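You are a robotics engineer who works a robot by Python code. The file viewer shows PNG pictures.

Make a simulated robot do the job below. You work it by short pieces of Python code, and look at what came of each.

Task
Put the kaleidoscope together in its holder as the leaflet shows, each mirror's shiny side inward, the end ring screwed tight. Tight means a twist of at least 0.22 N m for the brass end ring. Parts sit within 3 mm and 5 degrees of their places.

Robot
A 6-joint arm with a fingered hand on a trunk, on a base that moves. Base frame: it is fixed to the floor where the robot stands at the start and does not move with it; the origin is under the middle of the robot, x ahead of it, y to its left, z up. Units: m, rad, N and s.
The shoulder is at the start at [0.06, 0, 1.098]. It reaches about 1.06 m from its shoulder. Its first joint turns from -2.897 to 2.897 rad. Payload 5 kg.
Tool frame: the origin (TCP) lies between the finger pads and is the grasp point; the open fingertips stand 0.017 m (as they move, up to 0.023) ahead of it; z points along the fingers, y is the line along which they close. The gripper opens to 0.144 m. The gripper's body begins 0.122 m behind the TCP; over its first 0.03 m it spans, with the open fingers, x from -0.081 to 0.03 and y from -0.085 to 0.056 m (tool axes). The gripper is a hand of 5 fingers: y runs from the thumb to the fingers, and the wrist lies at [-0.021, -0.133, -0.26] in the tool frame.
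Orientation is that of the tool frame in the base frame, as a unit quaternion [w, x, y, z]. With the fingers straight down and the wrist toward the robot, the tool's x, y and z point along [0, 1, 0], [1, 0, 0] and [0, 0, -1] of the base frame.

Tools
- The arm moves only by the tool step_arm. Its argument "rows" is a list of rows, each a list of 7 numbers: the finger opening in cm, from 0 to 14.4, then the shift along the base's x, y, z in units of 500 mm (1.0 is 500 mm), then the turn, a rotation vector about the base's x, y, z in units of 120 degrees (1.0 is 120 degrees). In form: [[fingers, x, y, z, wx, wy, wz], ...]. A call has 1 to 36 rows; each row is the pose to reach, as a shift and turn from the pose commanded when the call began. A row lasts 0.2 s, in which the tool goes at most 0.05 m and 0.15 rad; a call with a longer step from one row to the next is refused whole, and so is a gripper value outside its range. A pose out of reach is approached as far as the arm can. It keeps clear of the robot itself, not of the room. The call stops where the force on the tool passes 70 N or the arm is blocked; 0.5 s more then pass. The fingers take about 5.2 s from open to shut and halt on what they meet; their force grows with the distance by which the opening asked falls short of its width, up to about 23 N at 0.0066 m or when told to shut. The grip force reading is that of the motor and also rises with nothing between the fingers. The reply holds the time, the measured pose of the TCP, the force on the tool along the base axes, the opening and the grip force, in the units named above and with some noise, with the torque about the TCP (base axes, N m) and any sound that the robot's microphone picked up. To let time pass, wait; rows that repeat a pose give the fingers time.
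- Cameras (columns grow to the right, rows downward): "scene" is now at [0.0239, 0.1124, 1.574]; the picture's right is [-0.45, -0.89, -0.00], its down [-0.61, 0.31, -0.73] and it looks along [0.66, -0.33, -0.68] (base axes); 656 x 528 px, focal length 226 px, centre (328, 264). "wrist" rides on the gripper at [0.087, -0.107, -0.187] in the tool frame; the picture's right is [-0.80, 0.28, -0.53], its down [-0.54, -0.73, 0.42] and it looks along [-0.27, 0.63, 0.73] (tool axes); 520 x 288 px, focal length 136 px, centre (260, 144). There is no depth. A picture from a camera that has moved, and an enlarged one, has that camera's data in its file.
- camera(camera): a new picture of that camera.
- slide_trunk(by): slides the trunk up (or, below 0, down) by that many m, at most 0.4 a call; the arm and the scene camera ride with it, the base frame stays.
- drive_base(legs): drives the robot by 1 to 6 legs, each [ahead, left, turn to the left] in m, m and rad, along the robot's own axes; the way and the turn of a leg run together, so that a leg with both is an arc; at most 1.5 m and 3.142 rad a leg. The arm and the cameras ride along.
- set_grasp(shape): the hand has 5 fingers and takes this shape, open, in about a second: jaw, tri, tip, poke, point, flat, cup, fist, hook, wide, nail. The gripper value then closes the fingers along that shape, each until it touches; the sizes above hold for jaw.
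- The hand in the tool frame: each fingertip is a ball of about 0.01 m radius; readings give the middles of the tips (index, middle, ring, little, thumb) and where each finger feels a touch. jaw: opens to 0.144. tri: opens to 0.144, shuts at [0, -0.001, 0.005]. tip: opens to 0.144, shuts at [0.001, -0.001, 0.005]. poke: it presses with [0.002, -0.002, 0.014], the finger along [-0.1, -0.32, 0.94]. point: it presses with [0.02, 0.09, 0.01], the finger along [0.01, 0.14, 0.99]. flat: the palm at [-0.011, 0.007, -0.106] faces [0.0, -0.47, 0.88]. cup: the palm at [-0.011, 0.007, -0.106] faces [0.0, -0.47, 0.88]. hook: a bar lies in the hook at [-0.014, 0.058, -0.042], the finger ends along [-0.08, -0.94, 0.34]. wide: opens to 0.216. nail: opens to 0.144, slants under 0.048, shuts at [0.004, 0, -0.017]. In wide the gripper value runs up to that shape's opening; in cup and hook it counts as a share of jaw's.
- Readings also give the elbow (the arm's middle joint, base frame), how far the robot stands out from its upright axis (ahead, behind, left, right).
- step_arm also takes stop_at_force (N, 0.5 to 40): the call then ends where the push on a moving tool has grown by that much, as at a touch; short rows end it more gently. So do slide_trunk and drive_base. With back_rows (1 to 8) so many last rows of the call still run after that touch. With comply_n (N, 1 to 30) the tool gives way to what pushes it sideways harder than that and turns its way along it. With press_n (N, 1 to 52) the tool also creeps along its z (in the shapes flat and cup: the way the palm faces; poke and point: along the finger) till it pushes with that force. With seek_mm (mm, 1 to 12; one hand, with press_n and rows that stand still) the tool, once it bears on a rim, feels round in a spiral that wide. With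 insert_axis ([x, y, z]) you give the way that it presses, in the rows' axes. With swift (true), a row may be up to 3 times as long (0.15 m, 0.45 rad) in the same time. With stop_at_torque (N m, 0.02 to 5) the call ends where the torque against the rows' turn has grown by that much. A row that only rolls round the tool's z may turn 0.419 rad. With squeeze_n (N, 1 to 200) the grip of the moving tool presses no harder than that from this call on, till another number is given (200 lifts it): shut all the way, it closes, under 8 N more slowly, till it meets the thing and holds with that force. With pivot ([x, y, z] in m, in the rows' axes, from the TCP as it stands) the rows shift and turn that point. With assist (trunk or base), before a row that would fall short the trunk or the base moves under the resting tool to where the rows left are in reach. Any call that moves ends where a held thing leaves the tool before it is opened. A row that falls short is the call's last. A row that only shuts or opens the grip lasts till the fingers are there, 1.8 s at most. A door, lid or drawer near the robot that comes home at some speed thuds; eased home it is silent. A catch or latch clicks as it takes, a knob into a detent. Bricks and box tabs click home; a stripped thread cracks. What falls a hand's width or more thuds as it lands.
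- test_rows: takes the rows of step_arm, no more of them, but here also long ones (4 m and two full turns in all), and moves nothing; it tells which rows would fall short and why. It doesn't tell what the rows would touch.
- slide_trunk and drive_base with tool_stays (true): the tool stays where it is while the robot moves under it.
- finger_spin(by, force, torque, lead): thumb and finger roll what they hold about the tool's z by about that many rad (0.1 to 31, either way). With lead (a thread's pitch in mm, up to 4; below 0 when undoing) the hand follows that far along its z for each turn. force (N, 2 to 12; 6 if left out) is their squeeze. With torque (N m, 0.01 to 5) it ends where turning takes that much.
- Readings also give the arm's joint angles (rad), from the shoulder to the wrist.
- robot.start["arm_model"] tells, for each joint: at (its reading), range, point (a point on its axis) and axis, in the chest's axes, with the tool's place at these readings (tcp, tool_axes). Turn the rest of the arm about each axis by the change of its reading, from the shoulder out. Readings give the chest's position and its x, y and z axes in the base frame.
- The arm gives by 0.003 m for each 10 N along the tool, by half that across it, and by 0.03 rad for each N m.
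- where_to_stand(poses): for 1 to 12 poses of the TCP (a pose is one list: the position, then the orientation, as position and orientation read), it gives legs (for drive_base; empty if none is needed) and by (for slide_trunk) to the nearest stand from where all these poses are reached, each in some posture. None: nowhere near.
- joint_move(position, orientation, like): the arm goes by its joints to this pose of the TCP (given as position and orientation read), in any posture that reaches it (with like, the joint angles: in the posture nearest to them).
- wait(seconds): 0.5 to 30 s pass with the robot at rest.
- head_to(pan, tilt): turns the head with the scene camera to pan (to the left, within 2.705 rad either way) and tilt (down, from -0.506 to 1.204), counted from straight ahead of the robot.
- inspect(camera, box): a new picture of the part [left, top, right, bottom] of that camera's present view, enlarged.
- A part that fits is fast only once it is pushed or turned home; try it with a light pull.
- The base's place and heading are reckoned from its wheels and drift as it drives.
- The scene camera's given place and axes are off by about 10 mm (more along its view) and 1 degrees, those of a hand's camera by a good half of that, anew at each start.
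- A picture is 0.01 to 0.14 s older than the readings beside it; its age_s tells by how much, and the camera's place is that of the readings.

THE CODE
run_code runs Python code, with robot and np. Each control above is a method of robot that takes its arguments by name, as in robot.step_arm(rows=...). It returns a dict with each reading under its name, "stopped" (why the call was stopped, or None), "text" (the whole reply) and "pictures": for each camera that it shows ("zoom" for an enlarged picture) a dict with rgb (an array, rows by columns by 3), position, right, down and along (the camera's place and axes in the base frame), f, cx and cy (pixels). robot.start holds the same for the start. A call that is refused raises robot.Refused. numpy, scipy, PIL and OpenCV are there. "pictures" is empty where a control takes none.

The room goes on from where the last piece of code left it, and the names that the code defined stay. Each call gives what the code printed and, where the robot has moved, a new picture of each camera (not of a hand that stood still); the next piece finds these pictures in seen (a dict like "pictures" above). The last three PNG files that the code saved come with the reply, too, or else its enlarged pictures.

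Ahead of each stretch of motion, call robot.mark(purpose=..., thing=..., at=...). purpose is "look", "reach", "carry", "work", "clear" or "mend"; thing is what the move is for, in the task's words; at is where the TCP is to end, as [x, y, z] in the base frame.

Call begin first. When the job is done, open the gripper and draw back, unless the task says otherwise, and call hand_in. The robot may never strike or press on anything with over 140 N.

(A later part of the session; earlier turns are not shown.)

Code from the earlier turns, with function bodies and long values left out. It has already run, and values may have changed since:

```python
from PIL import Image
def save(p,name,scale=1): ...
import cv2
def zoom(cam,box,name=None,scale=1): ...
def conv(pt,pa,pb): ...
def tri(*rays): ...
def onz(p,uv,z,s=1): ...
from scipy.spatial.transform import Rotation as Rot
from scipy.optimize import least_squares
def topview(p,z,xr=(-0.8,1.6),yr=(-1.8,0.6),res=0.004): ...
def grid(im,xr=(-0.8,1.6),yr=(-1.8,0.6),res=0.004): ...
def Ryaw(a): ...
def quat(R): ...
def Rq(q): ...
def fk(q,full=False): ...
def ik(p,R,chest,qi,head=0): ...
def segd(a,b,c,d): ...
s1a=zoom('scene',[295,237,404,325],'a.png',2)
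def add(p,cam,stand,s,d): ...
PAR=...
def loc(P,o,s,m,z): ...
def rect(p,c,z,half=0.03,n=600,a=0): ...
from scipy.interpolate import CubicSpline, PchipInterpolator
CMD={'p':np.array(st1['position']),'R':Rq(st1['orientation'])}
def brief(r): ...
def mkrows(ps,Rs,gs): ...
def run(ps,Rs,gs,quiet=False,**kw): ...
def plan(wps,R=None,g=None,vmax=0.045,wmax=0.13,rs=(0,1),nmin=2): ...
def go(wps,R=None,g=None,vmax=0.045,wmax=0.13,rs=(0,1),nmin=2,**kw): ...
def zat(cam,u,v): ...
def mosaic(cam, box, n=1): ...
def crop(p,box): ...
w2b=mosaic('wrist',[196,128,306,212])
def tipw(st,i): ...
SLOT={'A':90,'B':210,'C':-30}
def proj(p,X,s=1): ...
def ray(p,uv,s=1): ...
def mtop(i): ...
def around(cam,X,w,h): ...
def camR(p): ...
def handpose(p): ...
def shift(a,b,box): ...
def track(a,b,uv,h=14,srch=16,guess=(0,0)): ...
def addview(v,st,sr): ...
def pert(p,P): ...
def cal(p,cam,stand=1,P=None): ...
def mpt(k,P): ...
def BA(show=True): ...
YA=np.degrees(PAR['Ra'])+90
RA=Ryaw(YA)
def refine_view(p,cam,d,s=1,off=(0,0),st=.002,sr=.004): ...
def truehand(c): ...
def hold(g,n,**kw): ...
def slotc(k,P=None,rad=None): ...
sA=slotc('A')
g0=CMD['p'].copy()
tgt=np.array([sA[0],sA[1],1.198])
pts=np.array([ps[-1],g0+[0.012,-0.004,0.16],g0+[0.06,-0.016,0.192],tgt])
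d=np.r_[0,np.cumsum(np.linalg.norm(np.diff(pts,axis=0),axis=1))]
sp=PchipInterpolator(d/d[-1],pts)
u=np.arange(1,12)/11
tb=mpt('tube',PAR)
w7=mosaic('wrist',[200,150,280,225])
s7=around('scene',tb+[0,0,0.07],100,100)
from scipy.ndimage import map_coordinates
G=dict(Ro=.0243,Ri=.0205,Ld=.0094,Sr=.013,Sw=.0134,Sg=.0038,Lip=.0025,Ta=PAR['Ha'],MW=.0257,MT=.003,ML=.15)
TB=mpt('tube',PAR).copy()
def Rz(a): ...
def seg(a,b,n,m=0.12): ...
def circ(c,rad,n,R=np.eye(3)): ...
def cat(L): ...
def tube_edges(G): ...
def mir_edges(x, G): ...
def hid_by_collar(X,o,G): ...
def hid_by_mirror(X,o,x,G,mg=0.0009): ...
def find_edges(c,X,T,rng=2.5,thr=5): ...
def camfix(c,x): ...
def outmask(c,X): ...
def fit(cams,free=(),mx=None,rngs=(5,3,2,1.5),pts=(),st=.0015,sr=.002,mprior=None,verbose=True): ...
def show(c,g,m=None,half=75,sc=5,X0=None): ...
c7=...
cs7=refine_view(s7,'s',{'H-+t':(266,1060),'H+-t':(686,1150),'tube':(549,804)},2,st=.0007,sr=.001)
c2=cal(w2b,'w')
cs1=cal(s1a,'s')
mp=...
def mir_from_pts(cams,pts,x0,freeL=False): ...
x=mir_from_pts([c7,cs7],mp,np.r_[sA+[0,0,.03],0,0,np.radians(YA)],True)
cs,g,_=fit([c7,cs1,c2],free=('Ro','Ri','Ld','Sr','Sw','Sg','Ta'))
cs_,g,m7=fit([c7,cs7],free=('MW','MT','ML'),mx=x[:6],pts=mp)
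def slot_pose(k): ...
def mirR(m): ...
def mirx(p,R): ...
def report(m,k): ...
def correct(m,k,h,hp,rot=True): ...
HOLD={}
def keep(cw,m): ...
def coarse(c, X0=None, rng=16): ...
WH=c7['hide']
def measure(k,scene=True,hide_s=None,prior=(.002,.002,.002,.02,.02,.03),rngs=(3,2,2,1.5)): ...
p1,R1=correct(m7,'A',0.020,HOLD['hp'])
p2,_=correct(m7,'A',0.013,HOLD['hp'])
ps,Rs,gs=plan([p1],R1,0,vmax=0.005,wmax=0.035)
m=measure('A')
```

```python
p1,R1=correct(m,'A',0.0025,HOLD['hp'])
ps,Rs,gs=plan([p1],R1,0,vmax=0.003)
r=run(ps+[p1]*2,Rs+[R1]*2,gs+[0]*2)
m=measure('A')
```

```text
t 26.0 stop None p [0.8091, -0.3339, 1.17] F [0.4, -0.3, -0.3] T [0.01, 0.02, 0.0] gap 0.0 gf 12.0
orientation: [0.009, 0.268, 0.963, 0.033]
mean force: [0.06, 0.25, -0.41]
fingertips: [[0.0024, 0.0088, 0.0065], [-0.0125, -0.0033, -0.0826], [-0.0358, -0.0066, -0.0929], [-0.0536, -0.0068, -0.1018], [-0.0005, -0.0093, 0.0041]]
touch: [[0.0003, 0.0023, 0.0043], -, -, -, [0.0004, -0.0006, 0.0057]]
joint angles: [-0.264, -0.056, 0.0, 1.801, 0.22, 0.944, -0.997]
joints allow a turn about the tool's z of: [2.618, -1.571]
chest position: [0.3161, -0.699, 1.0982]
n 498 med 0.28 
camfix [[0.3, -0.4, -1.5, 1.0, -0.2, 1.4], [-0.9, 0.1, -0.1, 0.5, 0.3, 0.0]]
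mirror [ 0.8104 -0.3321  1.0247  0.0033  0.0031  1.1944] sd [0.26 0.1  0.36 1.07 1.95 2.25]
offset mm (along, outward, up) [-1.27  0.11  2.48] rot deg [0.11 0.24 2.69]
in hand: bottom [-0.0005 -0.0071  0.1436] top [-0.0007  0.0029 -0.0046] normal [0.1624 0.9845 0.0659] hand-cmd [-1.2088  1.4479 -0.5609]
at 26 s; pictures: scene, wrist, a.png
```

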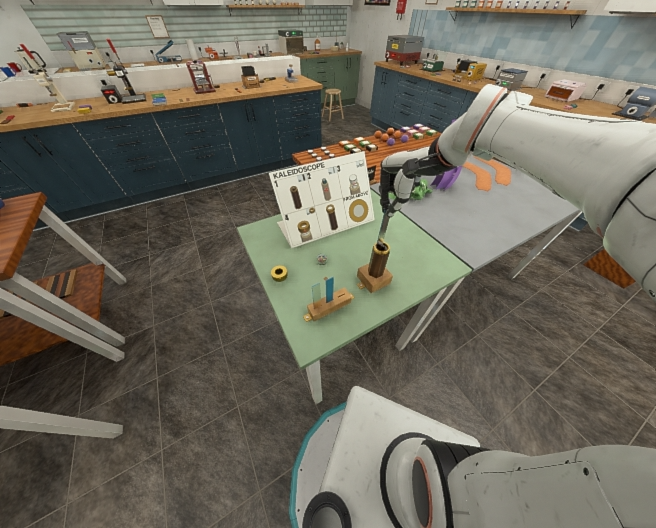

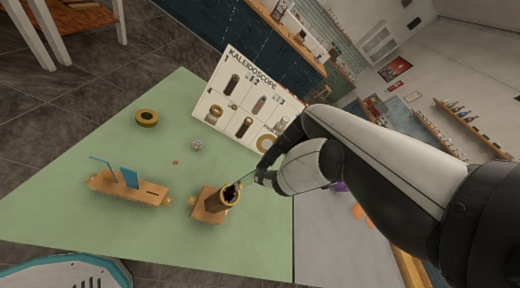

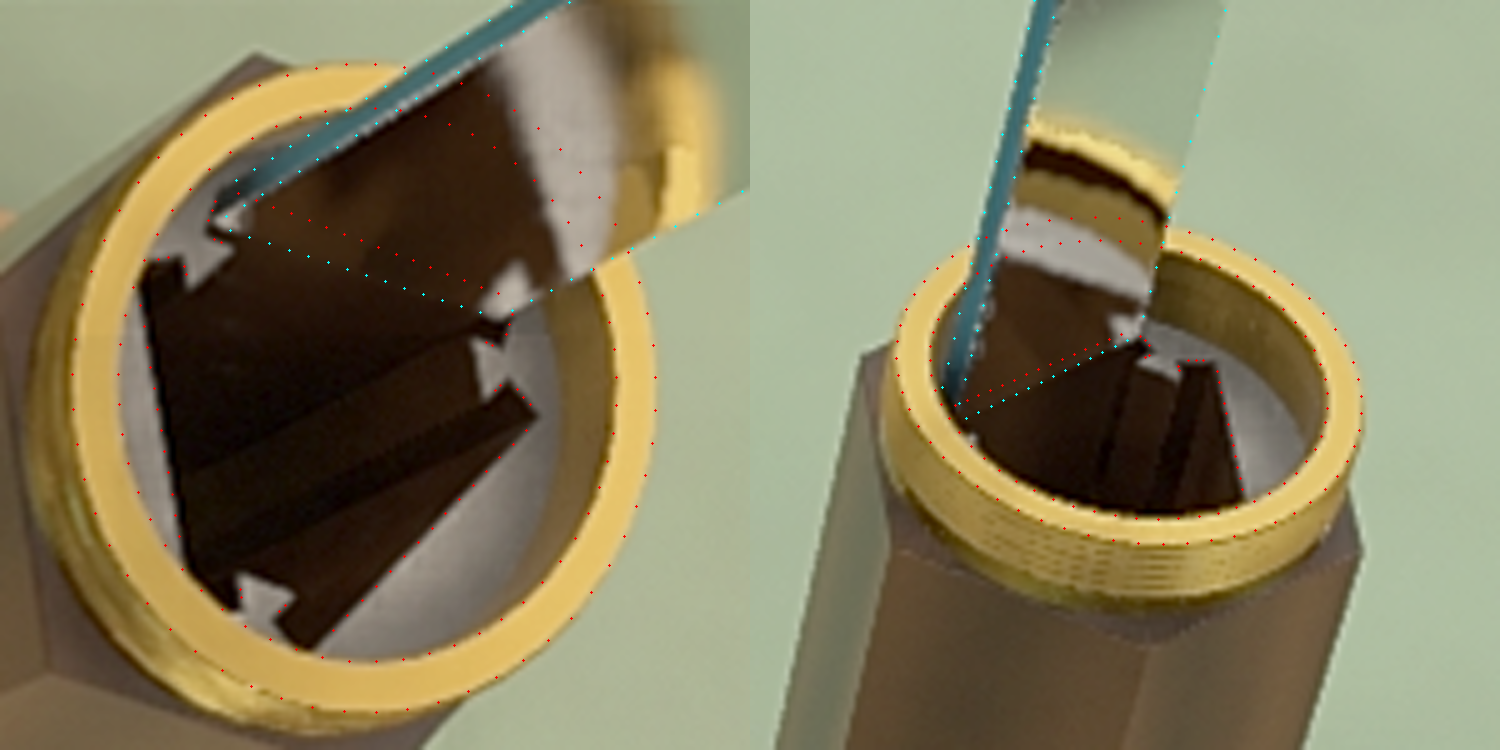

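```python
wn=HOLD['w']
def big(p,box,sc): 
    return cv2.resize((255*(crop(p,box)['rgb']/255.)**0.7).astype(np.uint8),None,fx=sc,fy=sc,interpolation=cv2.INTER_CUBIC)
Image.fromarray(np.vstack([big(w7,[200,85,420,260],3),big(wn,[200,85,420,260],3)])).save('b.png')
Y,U,N,_=mir_edges(m7,G);c=dict(cs_[0]);uv=proj(c,Y)
for img in (w7,wn):
    c['rgb']=img['rgb'];q,n,ok,w=find_edges(c,Y,U,2.5,2);d=((q-uv)*n).sum(1)
    print([np.round(np.median(d[a:b][ok[a:b]]),2) for a,b in((14,22),(26,36),(54,62),(66,76),(84,92),(94,104),(174,177),(202,208))])
cw=HOLD['cs'][0]
hp,hR=truehand(cw)
zt_=np.array([-0.0009,0.0027,-0.0046])-[-0.0014,-0.0072,0.1436];zt_/=np.linalg.norm(zt_);yt=np.array([0.1147,0.9912,0.0667]);yt-=zt_*(yt@zt_);yt/=np.linalg.norm(yt)
INH=(np.array([-0.0014,-0.0072,0.1436]),np.stack([np.cross(yt,zt_),yt,zt_],1))
mm=mirx(hp+hR@INH[0],hR@INH[1]);report(mm,'A')
Image.fromarray(np.hstack([show(x,G,mm,half=45,sc=9,X0=slot_pose('A')[0]) for x in HOLD['cs']])).save('a.png')
Image.fromarray(rect(cw,TB,TB[2]-G['Ld'],0.025,1000,G['Ta'])).save('c.png')
```

```text
[np.float64(-0.01), np.float64(0.26), np.float64(0.09), np.float64(-0.03), np.float64(-0.01), np.float64(-0.14), np.float64(-0.09), np.float64(-0.14)]
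[np.float64(-0.43), np.float64(0.67), np.float64(-0.42), np.float64(0.16), np.float64(-0.88), np.float64(-0.78), np.float64(1.21), np.float64(0.67)]
offset mm (along, outward, up) [-0.37 -0.1   2.45] rot deg [ 0.09 -0.02 -0.07]
at 26 s; pictures: b.png, a.png, c.png
```

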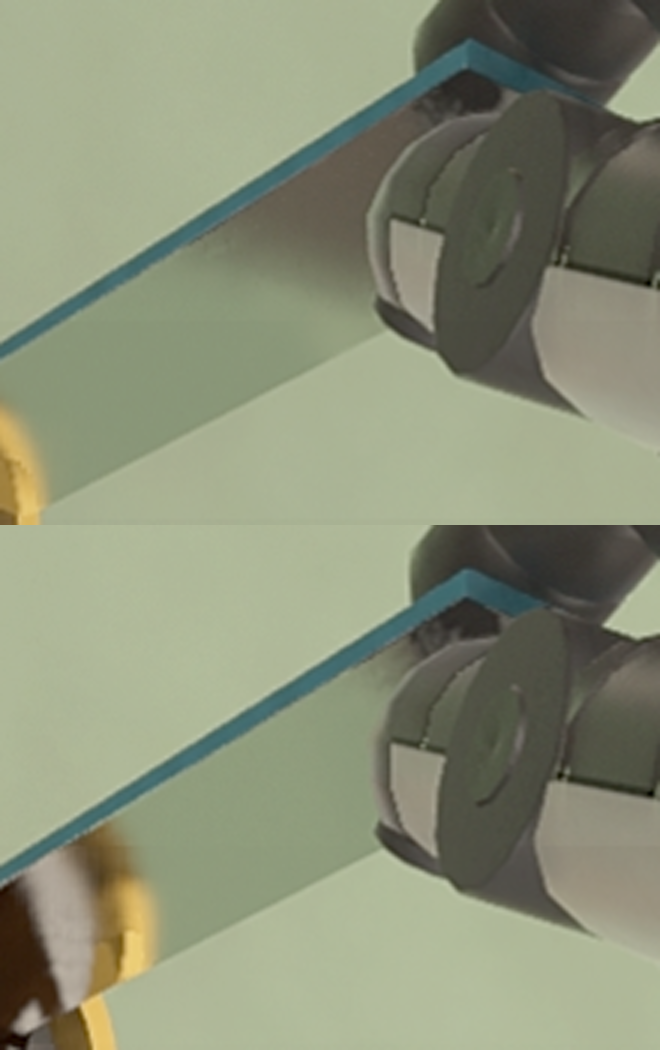

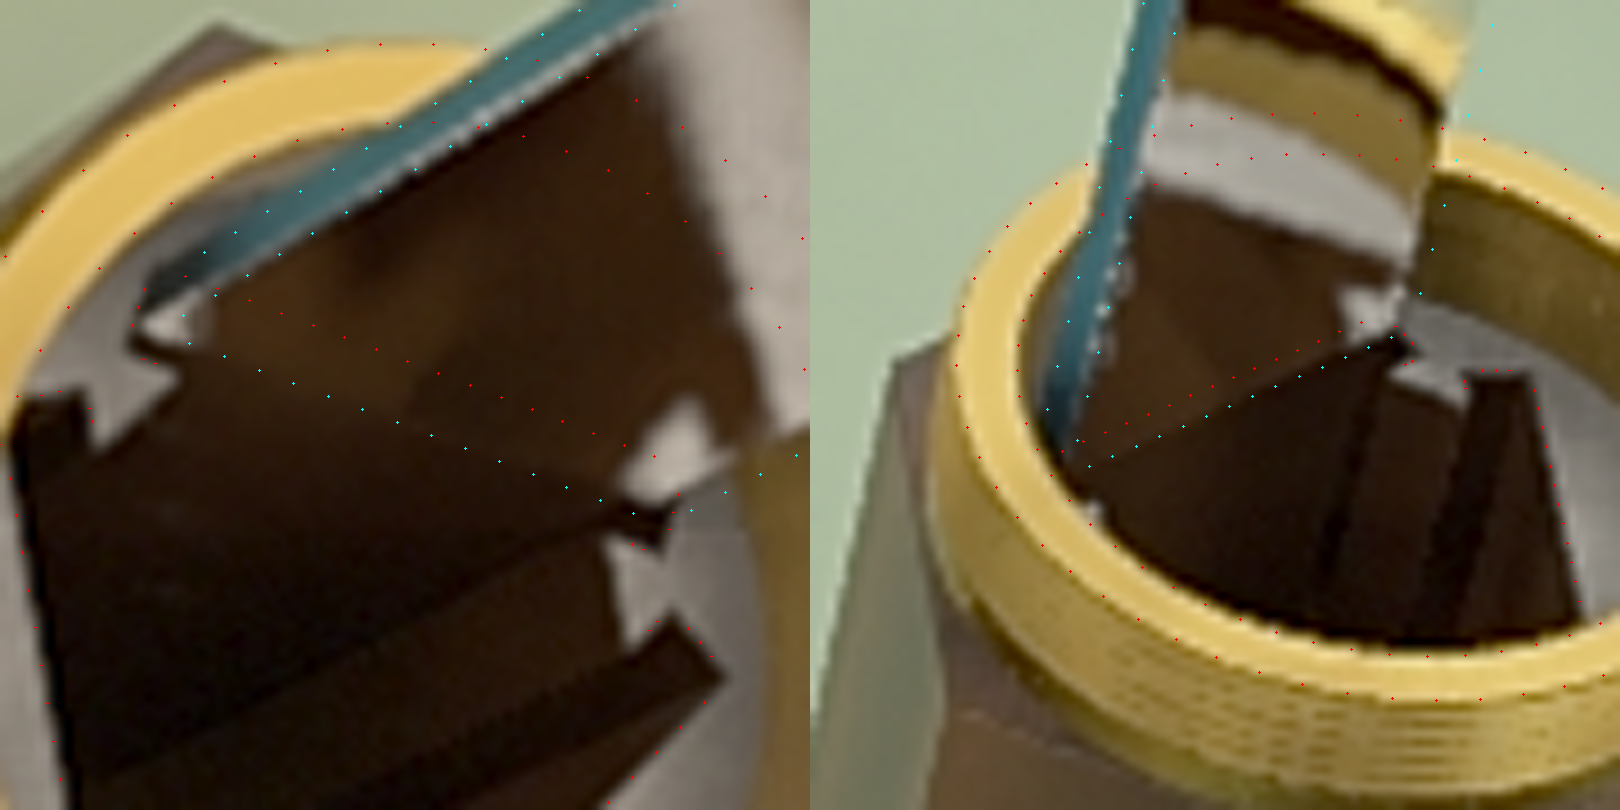

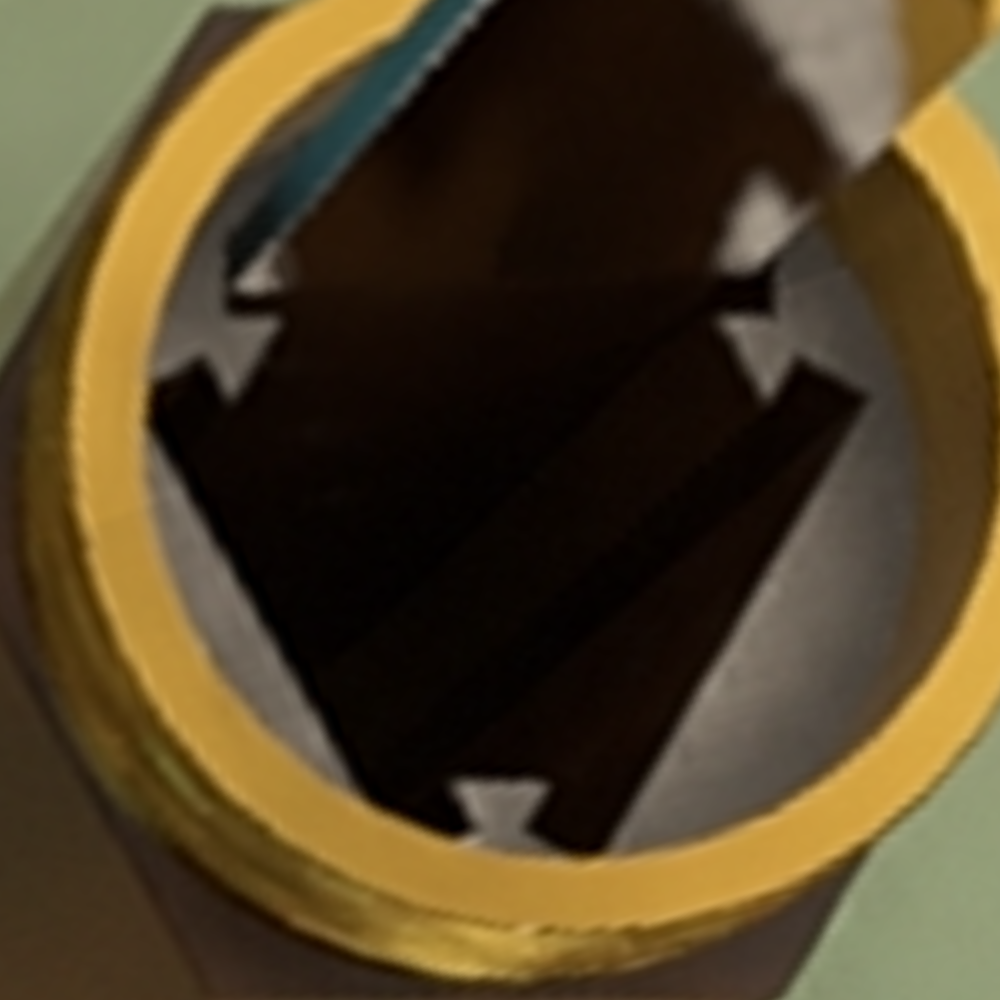

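```python
p1,R1=correct(m,'A',0.002,HOLD['hp'])
ps=[p1+[0,0,-d] for d in(0,0.0003,0.0008,0.0018,0.0033,0.005,0.007,0.009)]
r=run(ps,[R1]*len(ps),[0]*len(ps),stop_at_force=2.0)
m=measure('A')
```

```text
t 28.0 stop None p [0.81, -0.3332, 1.1614] F [-0.2, 0.6, 0.7] T [0.0, 0.01, -0.01] gap 0.0 gf 12.1
orientation: [0.011, 0.29, 0.956, 0.03]
fingertips: [[0.0024, 0.0088, 0.0065], [-0.0125, -0.0033, -0.0826], [-0.0358, -0.0066, -0.0929], [-0.0536, -0.0068, -0.1018], [-0.0005, -0.0093, 0.0041]]
touch: [[0.0011, 0.0019, 0.0053], -, -, -, [0.0003, -0.0006, 0.005]]
joint angles: [-0.281, -0.065, 0.0, 1.831, 0.192, 0.89, -0.911]
joints allow a turn about the tool's z of: [2.618, -1.571]
chest position: [0.3161, -0.699, 1.0982]
n 485 med 0.31 
camfix [[0.5, -0.6, 0.3, 1.5, 1.7, 1.1], [-1.0, 0.1, -0.1, 0.2, 0.2, 0.1]]
mirror [ 0.8112 -0.333   1.0156 -0.0019 -0.0002  1.1495] sd [0.31 0.11 0.39 1.09 2.17 2.44]
offset mm (along, outward, up) [-0.13 -0.31 -6.64] rot deg [-0.09 -0.05  0.12]
in hand: bottom [-0.0006 -0.007   0.1435] top [-0.0006  0.0028 -0.0046] normal [0.1641 0.9843 0.065 ] hand-cmd [-1.4618  1.5116 -0.2481]
at 28 s; pictures: scene, wrist, a.png
```

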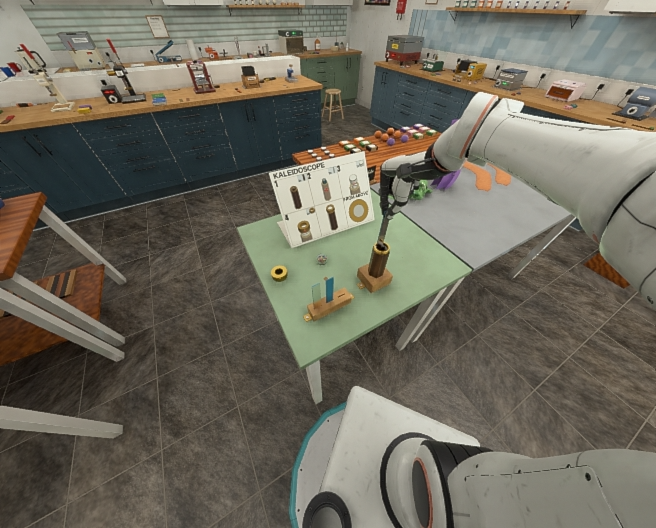

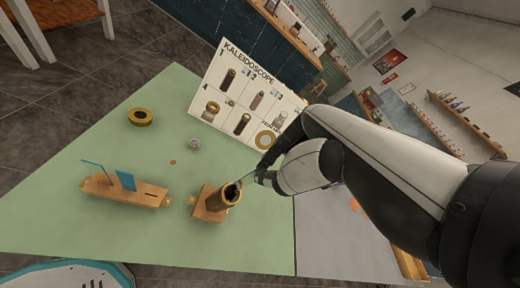

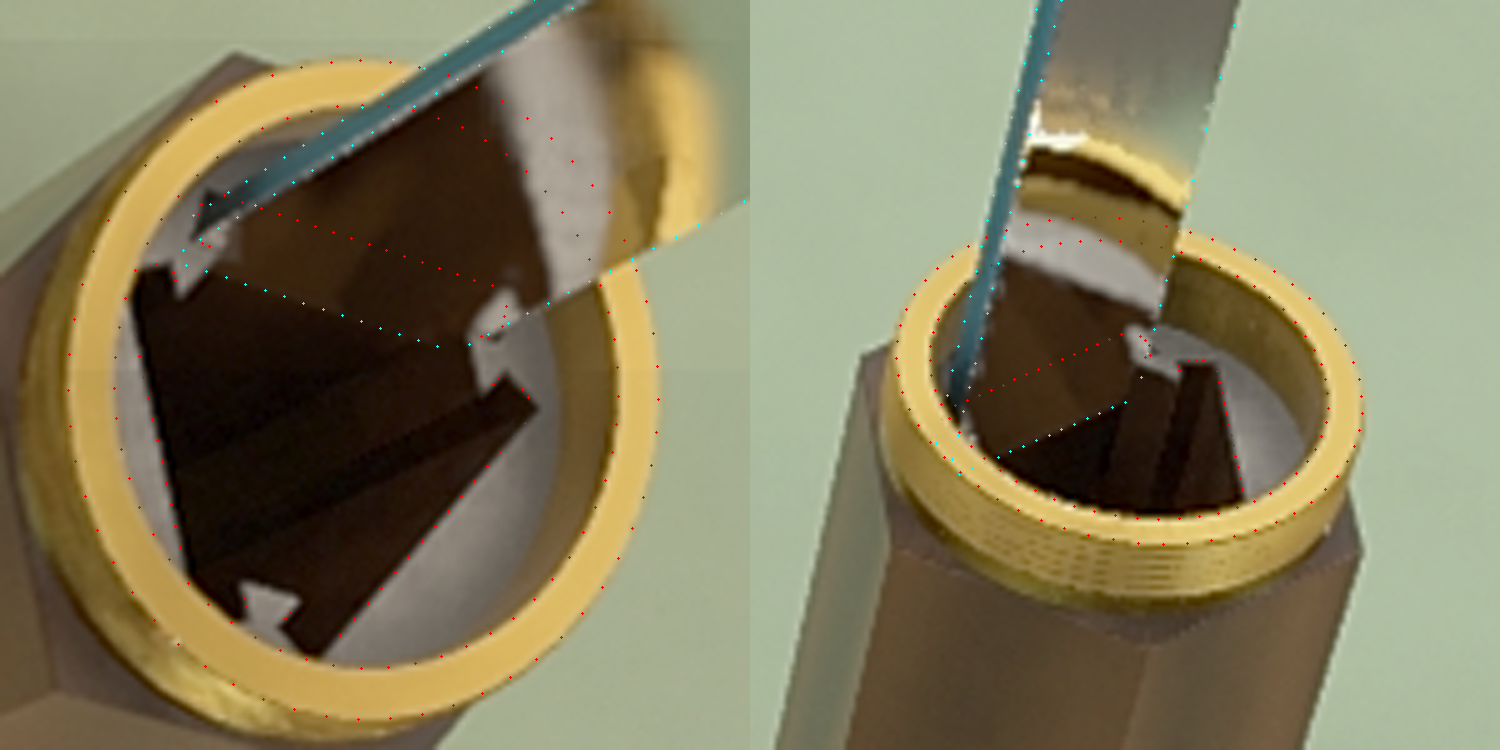

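```python
p=CMD['p'].copy();p[2]=TB[2]+0.021;print(TB)
pl=plan([p],None,0,vmax=0.008);print(robot.test_rows(rows=mkrows(*pl))['text'])
r=run(*pl,stop_at_force=6)
w=mosaic('wrist',[220,145,300,220]);save(w,'a.png',2)
s=around('scene',TB,100,80);save(s,'b.png',2)
```

```text
[ 0.8068 -0.3431  1.0332]
every row is in reach
fingertips at the last pose, as now bent (base frame): [[0.814, -0.325, 1.049], [0.815, -0.348, 1.137], [0.832, -0.364, 1.147], [0.846, -0.375, 1.155], [0.806, -0.342, 1.05]]
t 32.9 stop None p [0.8098, -0.334, 1.056] F [0.0, 0.0, 0.1] T [0.02, 0.03, 0.02] gap 0.0 gf 12.0
orientation: [0.011, 0.29, 0.956, 0.03]
fingertips: [[0.0026, 0.0084, 0.006], [-0.0125, -0.0033, -0.0826], [-0.0358, -0.0066, -0.0929], [-0.0536, -0.0068, -0.1018], [0.0004, -0.0102, 0.0044]]
touch: [[0.0009, 0.002, 0.0053], -, -, -, [0.0006, -0.0009, 0.0044]]
joint angles: [-0.281, 0.003, 0.0, 2.021, 0.436, 0.621, -1.047]
joints allow a turn about the tool's z of: [0.0, -1.745]
chest position: [0.3161, -0.699, 1.0982]
at 33 s; pictures: scene, wrist, a.png, b.png
```

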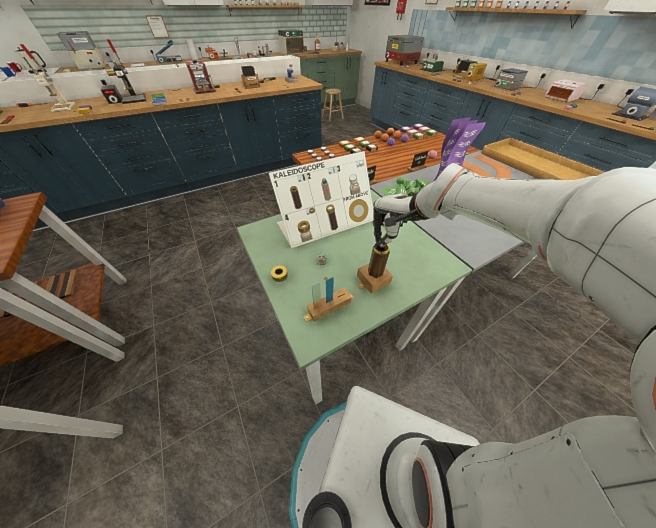

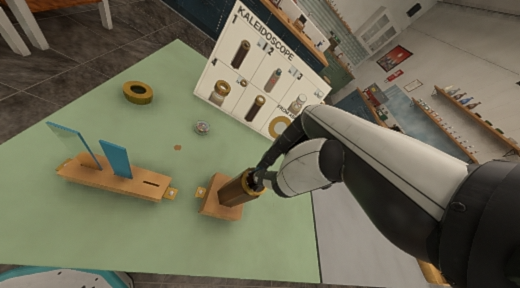

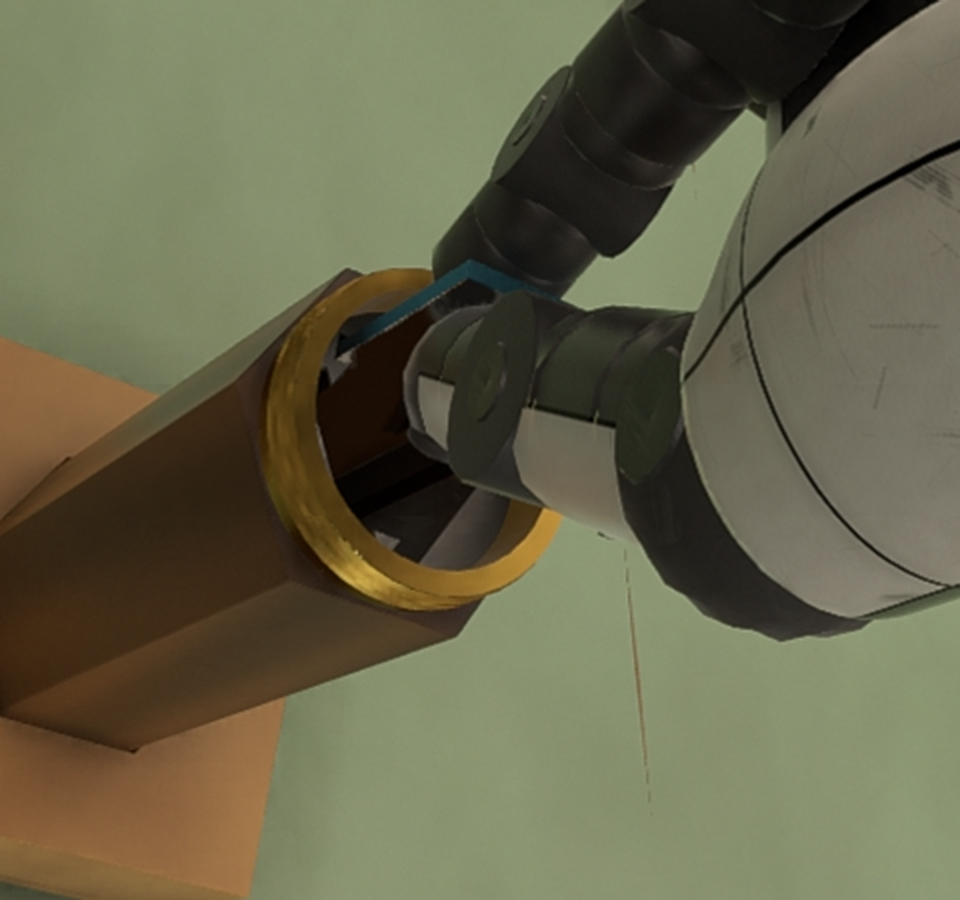

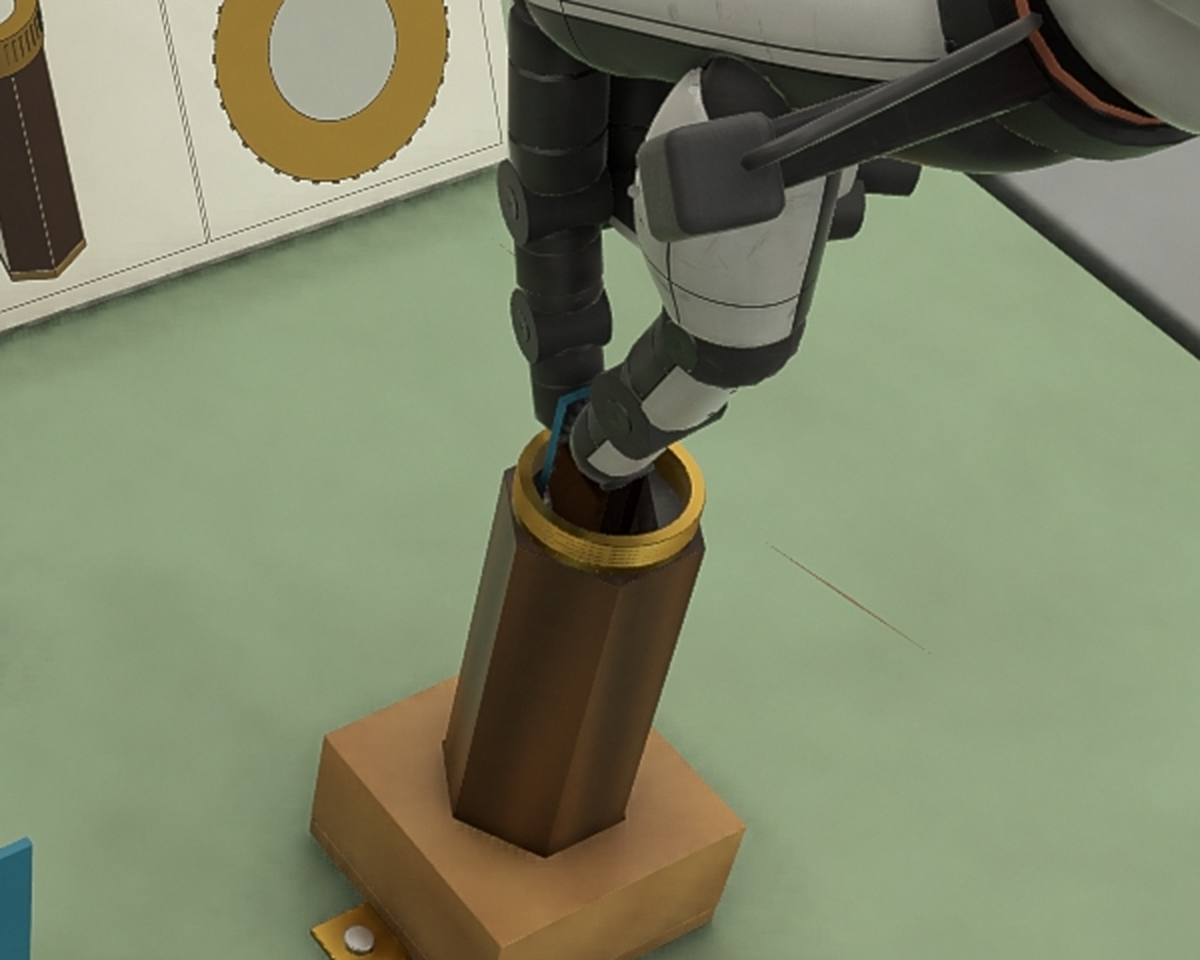

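```python
p=CMD['p']+[0,0,-0.003];R=CMD['R']
robot.mark(purpose='clear',thing='first mirror',at=[float(v) for v in p])
r=run([p,p,p],[R]*3,[0,2.0,2.0])
w=mosaic('wrist',[220,145,300,220]);save(w,'a.png',2)
s=around('scene',TB,100,80);save(s,'b.png',2)
```

```text
t 34.8 stop None p [0.8092, -0.3353, 1.0523] F [-1.6, -0.3, -0.1] T [0.03, -0.01, -0.05] gap 0.0218 gf 0.1
orientation: [0.011, 0.29, 0.956, 0.03]
mean force: [-0.01, -0.28, -0.22]
fingertips: [[0.0016, 0.0207, 0.0063], [-0.0125, -0.0054, -0.0676], [-0.0355, -0.0111, -0.0792], [-0.0507, -0.0112, -0.0877], [0.0001, -0.0207, 0.0049]]
joint angles: [-0.279, 0.007, 0.0, 2.025, 0.443, 0.618, -1.052]
joints allow a turn about the tool's z of: [0.0, -1.745]
chest position: [0.3161, -0.699, 1.0982]
at 35 s; pictures: scene, wrist, a.png, b.png
```

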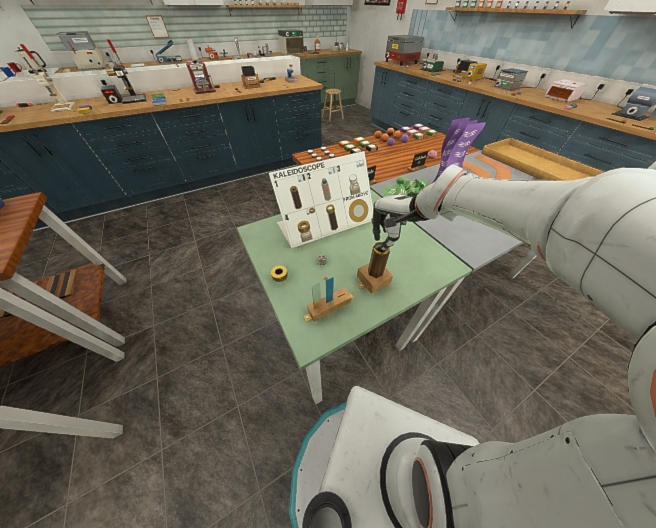

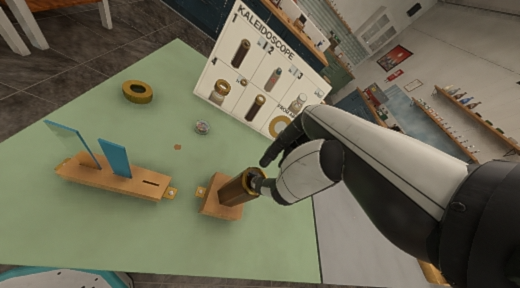

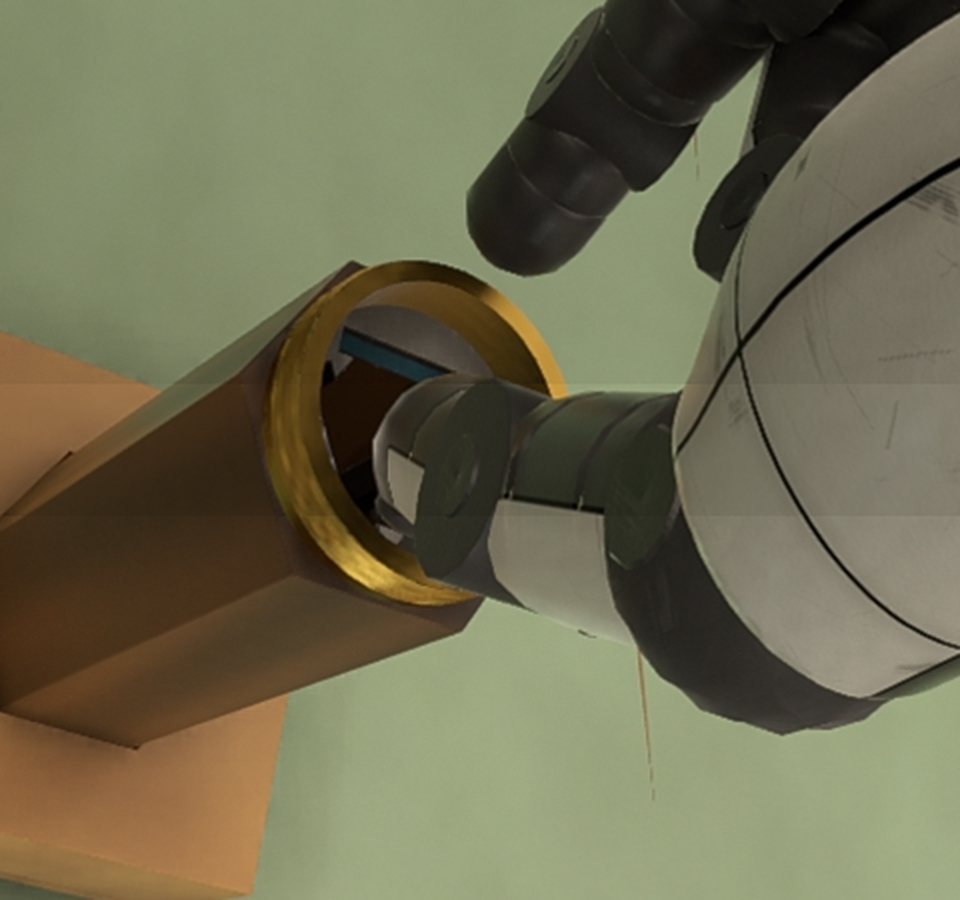

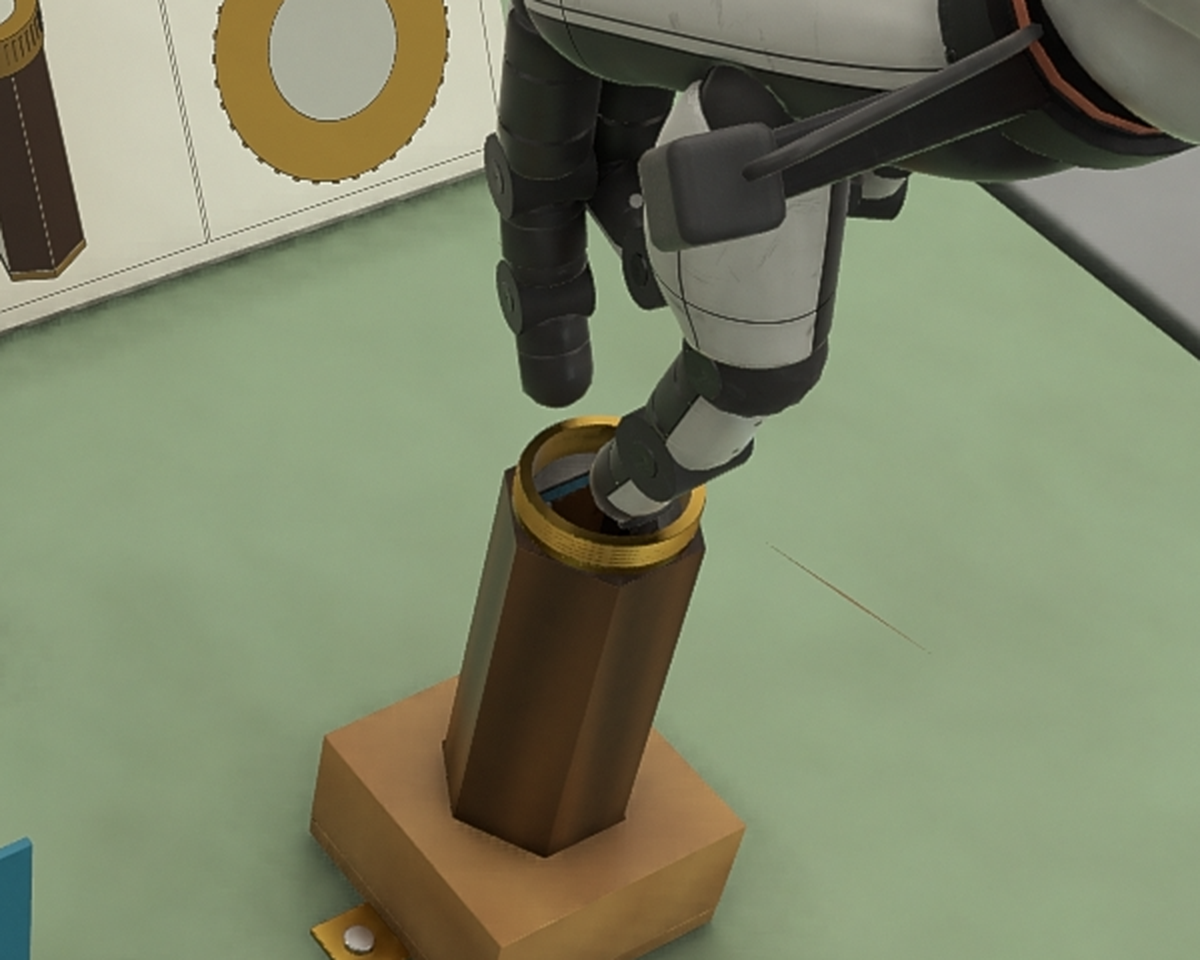

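```python
RP=Rz(np.radians(2.4))@CMD['R']
m2=mtop(2);gp=m2-RP@[0.0,0.002,-0.003]
robot.mark(purpose='reach',thing='second mirror',at=[float(v) for v in gp])
ps,Rs,gs=plan([CMD['p']+[-0.025,0.008,0.022],gp+[0.05,-0.016,0.058],gp+[0,0,0.028]],RP,2.0,vmax=0.035)
ps+=[gp+[0,0,d] for d in(0.019,0.011,0.005,0.001,0,0)];Rs+=[RP]*6;gs+=[2.0]*6
r=run(ps,Rs,gs)
w=mosaic('wrist',[200,140,300,220]);save(w,'a.png',2)
s=around('scene',m2,100,80);save(s,'b.png',2)
c=cal(w,'w');print([proj(c,mpt(k,PAR),2) for k in('m2-','m2+','m1-','m1+')],truehand(c)[0]-CMD['p'])
```

```text
t 38.0 stop None p [0.6139, -0.2777, 1.0126] F [0.0, 0.5, 0.5] T [0.0, -0.04, -0.02] gap 0.0218 gf 0.0
orientation: [0.012, 0.272, 0.962, 0.032]
fingertips: [[0.0016, 0.0207, 0.0063], [-0.0128, -0.005, -0.067], [-0.0348, -0.0109, -0.0797], [-0.0508, -0.0126, -0.0883], [0.0001, -0.0207, 0.0049]]
joint angles: [-0.74, -0.237, 0.0, 2.372, -0.021, 0.342, -0.178]
joints allow a turn about the tool's z of: [0.0, 0.0]
chest position: [0.3155, -0.699, 1.0982]
[array([709.7807, 337.6071]), array([853.7496, 405.9566]), array([429.0197, 203.8933]), array([595.1426, 282.7781])] [-0.0027  0.0004  0.0014]
at 38 s; pictures: scene, wrist, a.png, b.png
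```

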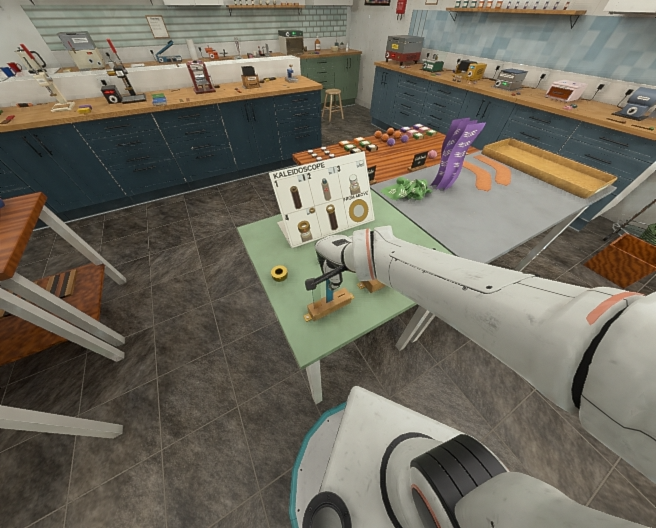

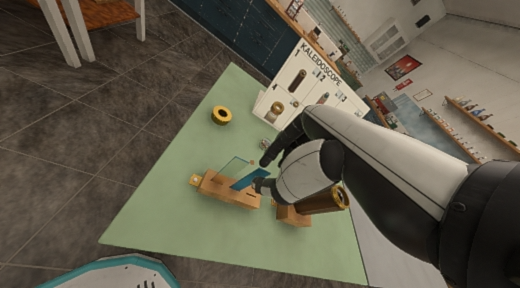

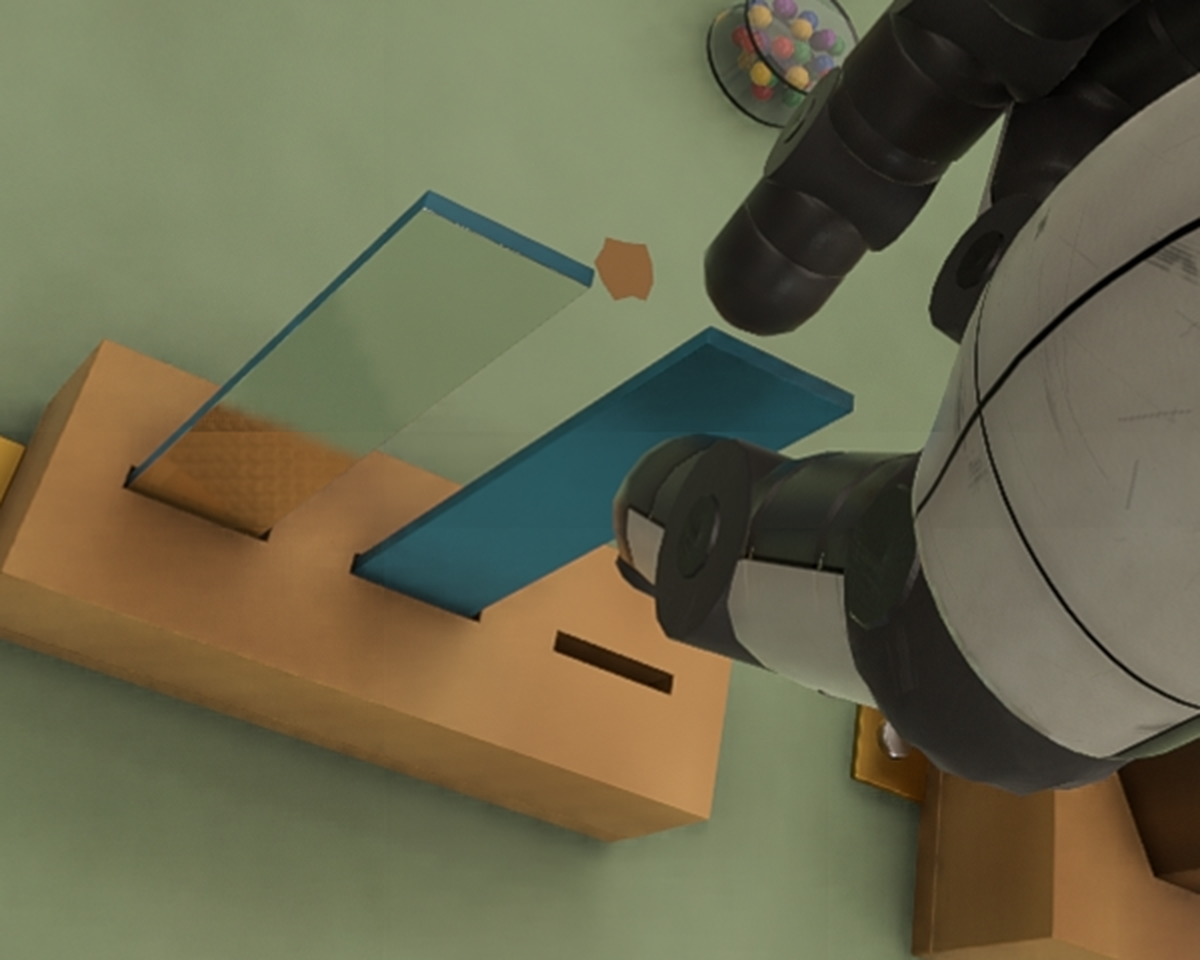

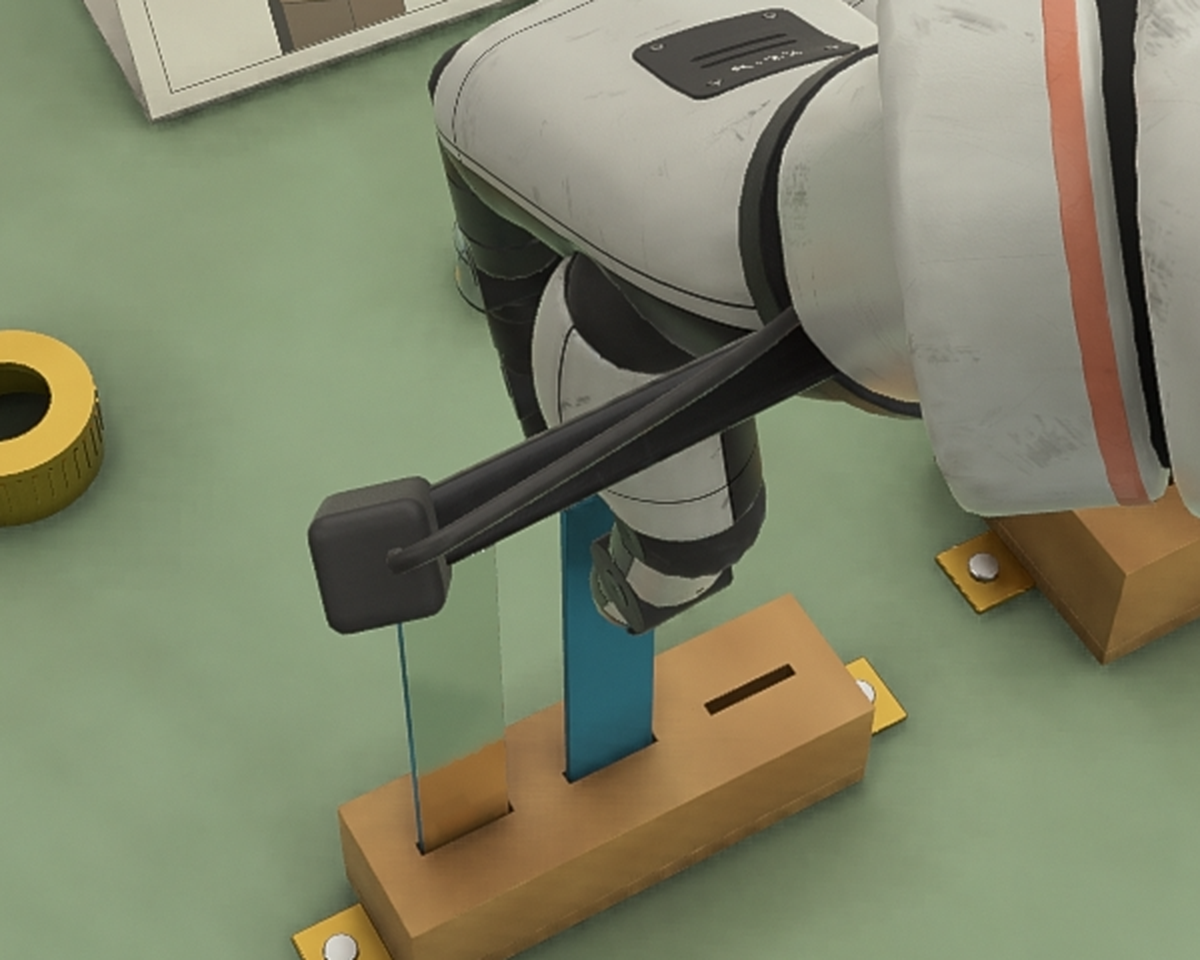

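```python
r=hold(0,2,squeeze_n=12)
def carry_plan(k,turn,h=0.026):
    sp_,a=slot_pose(k);R=Rz(np.radians(turn))@CMD['R'];g0=CMD['p'].copy()
    tgt=sp_+[0,0,h]-R@[-0.001,-0.007,0.1445]
    ps=[g0+[0,0,d] for d in (0.003,0.009,0.017,0.027,0.039,0.055,0.075)];n0=len(ps)
    dxy=tgt-g0;dxy[2]=0;dz=tgt[2]-g0[2]
    pts=np.array([ps[-1],g0+0.08*dxy+[0,0,0.15],g0+0.45*dxy+[0,0,dz+0.008],tgt]);d=np.r_[0,np.cumsum(np.linalg.norm(np.diff(pts,axis=0),axis=1))]
    n=14 if abs(turn)<70 else 22
    sp=PchipInterpolator(d/d[-1],pts);u=np.arange(1,n+1)/n;ps+=list(sp(np.sin(u*np.pi/2)));k_=0.4*u+0.6*(3*u**2-2*u**3)
    Rs=[CMD['R']]*n0+[Rz(np.radians(turn)*x)@CMD['R'] for x in k_]
    return ps+ps[-1:]*2,Rs+Rs[-1:]*2,[0]*(len(ps)+2)
pl=carry_plan('B',-60);t=robot.test_rows(rows=mkrows(*pl))['text'];print(t)
if 'every row is in reach' in t and r['grip_force']>8 and 'touch' in r['text']:
    robot.mark(purpose='carry',thing='second mirror',at=[float(pl[0][-1][0]),float(pl[0][-1][1]),1.052])
    r=run(*pl)
w8=mosaic('wrist',[200,150,280,225]);save(w8,'a.png',2.5)
s8=around('scene',TB+[0,0,0.07],100,100);save(s8,'b.png',2)
```

```text
t 39.9 stop None p [0.6153, -0.2774, 1.0135] F [1.0, 0.5, -0.6] T [0.01, -0.05, 0.01] gap 0.0005 gf 12.0
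orientation: [0.012, 0.273, 0.961, 0.031]
mean force: [0.07, 0.08, -0.23]
fingertips: [[0.0037, 0.0058, 0.0065], [-0.0125, -0.0052, -0.0775], [-0.0349, -0.0099, -0.0885], [-0.051, -0.011, -0.0966], [0.0006, -0.0126, 0.0038]]
touch: [[0.002, -0.0002, 0.0048], -, -, -, [0.0015, -0.0038, 0.0032]]
joint angles: [-0.738, -0.236, 0.0, 2.372, -0.019, 0.34, -0.18]
joints allow a turn about the tool's z of: [0.0, 0.0]
chest position: [0.3155, -0.699, 1.0982]
every row is in reach
fingertips at the last pose, as now bent (base frame): [[0.799, -0.338, 1.188], [0.782, -0.353, 1.271], [0.776, -0.375, 1.281], [0.775, -0.391, 1.289], [0.78, -0.34, 1.188]]
t 44.6 stop None p [0.7927, -0.3397, 1.194] F [0.4, 1.7, -1.0] T [0.02, -0.01, 0.03] gap 0.0005 gf 12.1
orientation: [0.025, 0.716, 0.697, 0.02]
mean force: [-0.08, 0.0, -0.34]
fingertips: [[0.002, 0.0065, 0.0049], [-0.0121, -0.0028, -0.0826], [-0.0358, -0.0058, -0.0933], [-0.0528, -0.0082, -0.1008], [0.0006, -0.0126, 0.0038]]
touch: [[0.0013, -0.0018, 0.0053], -, -, -, [0.001, -0.0044, 0.0039]]
joint angles: [-0.642, -0.079, 0.0, 1.765, -0.983, 1.26, 0.761]
joints allow a turn about the tool's z of: [1.396, -2.618]
chest position: [0.3159, -0.6989, 1.0982]
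at 45 s; pictures: scene, wrist, a.png, b.png
```

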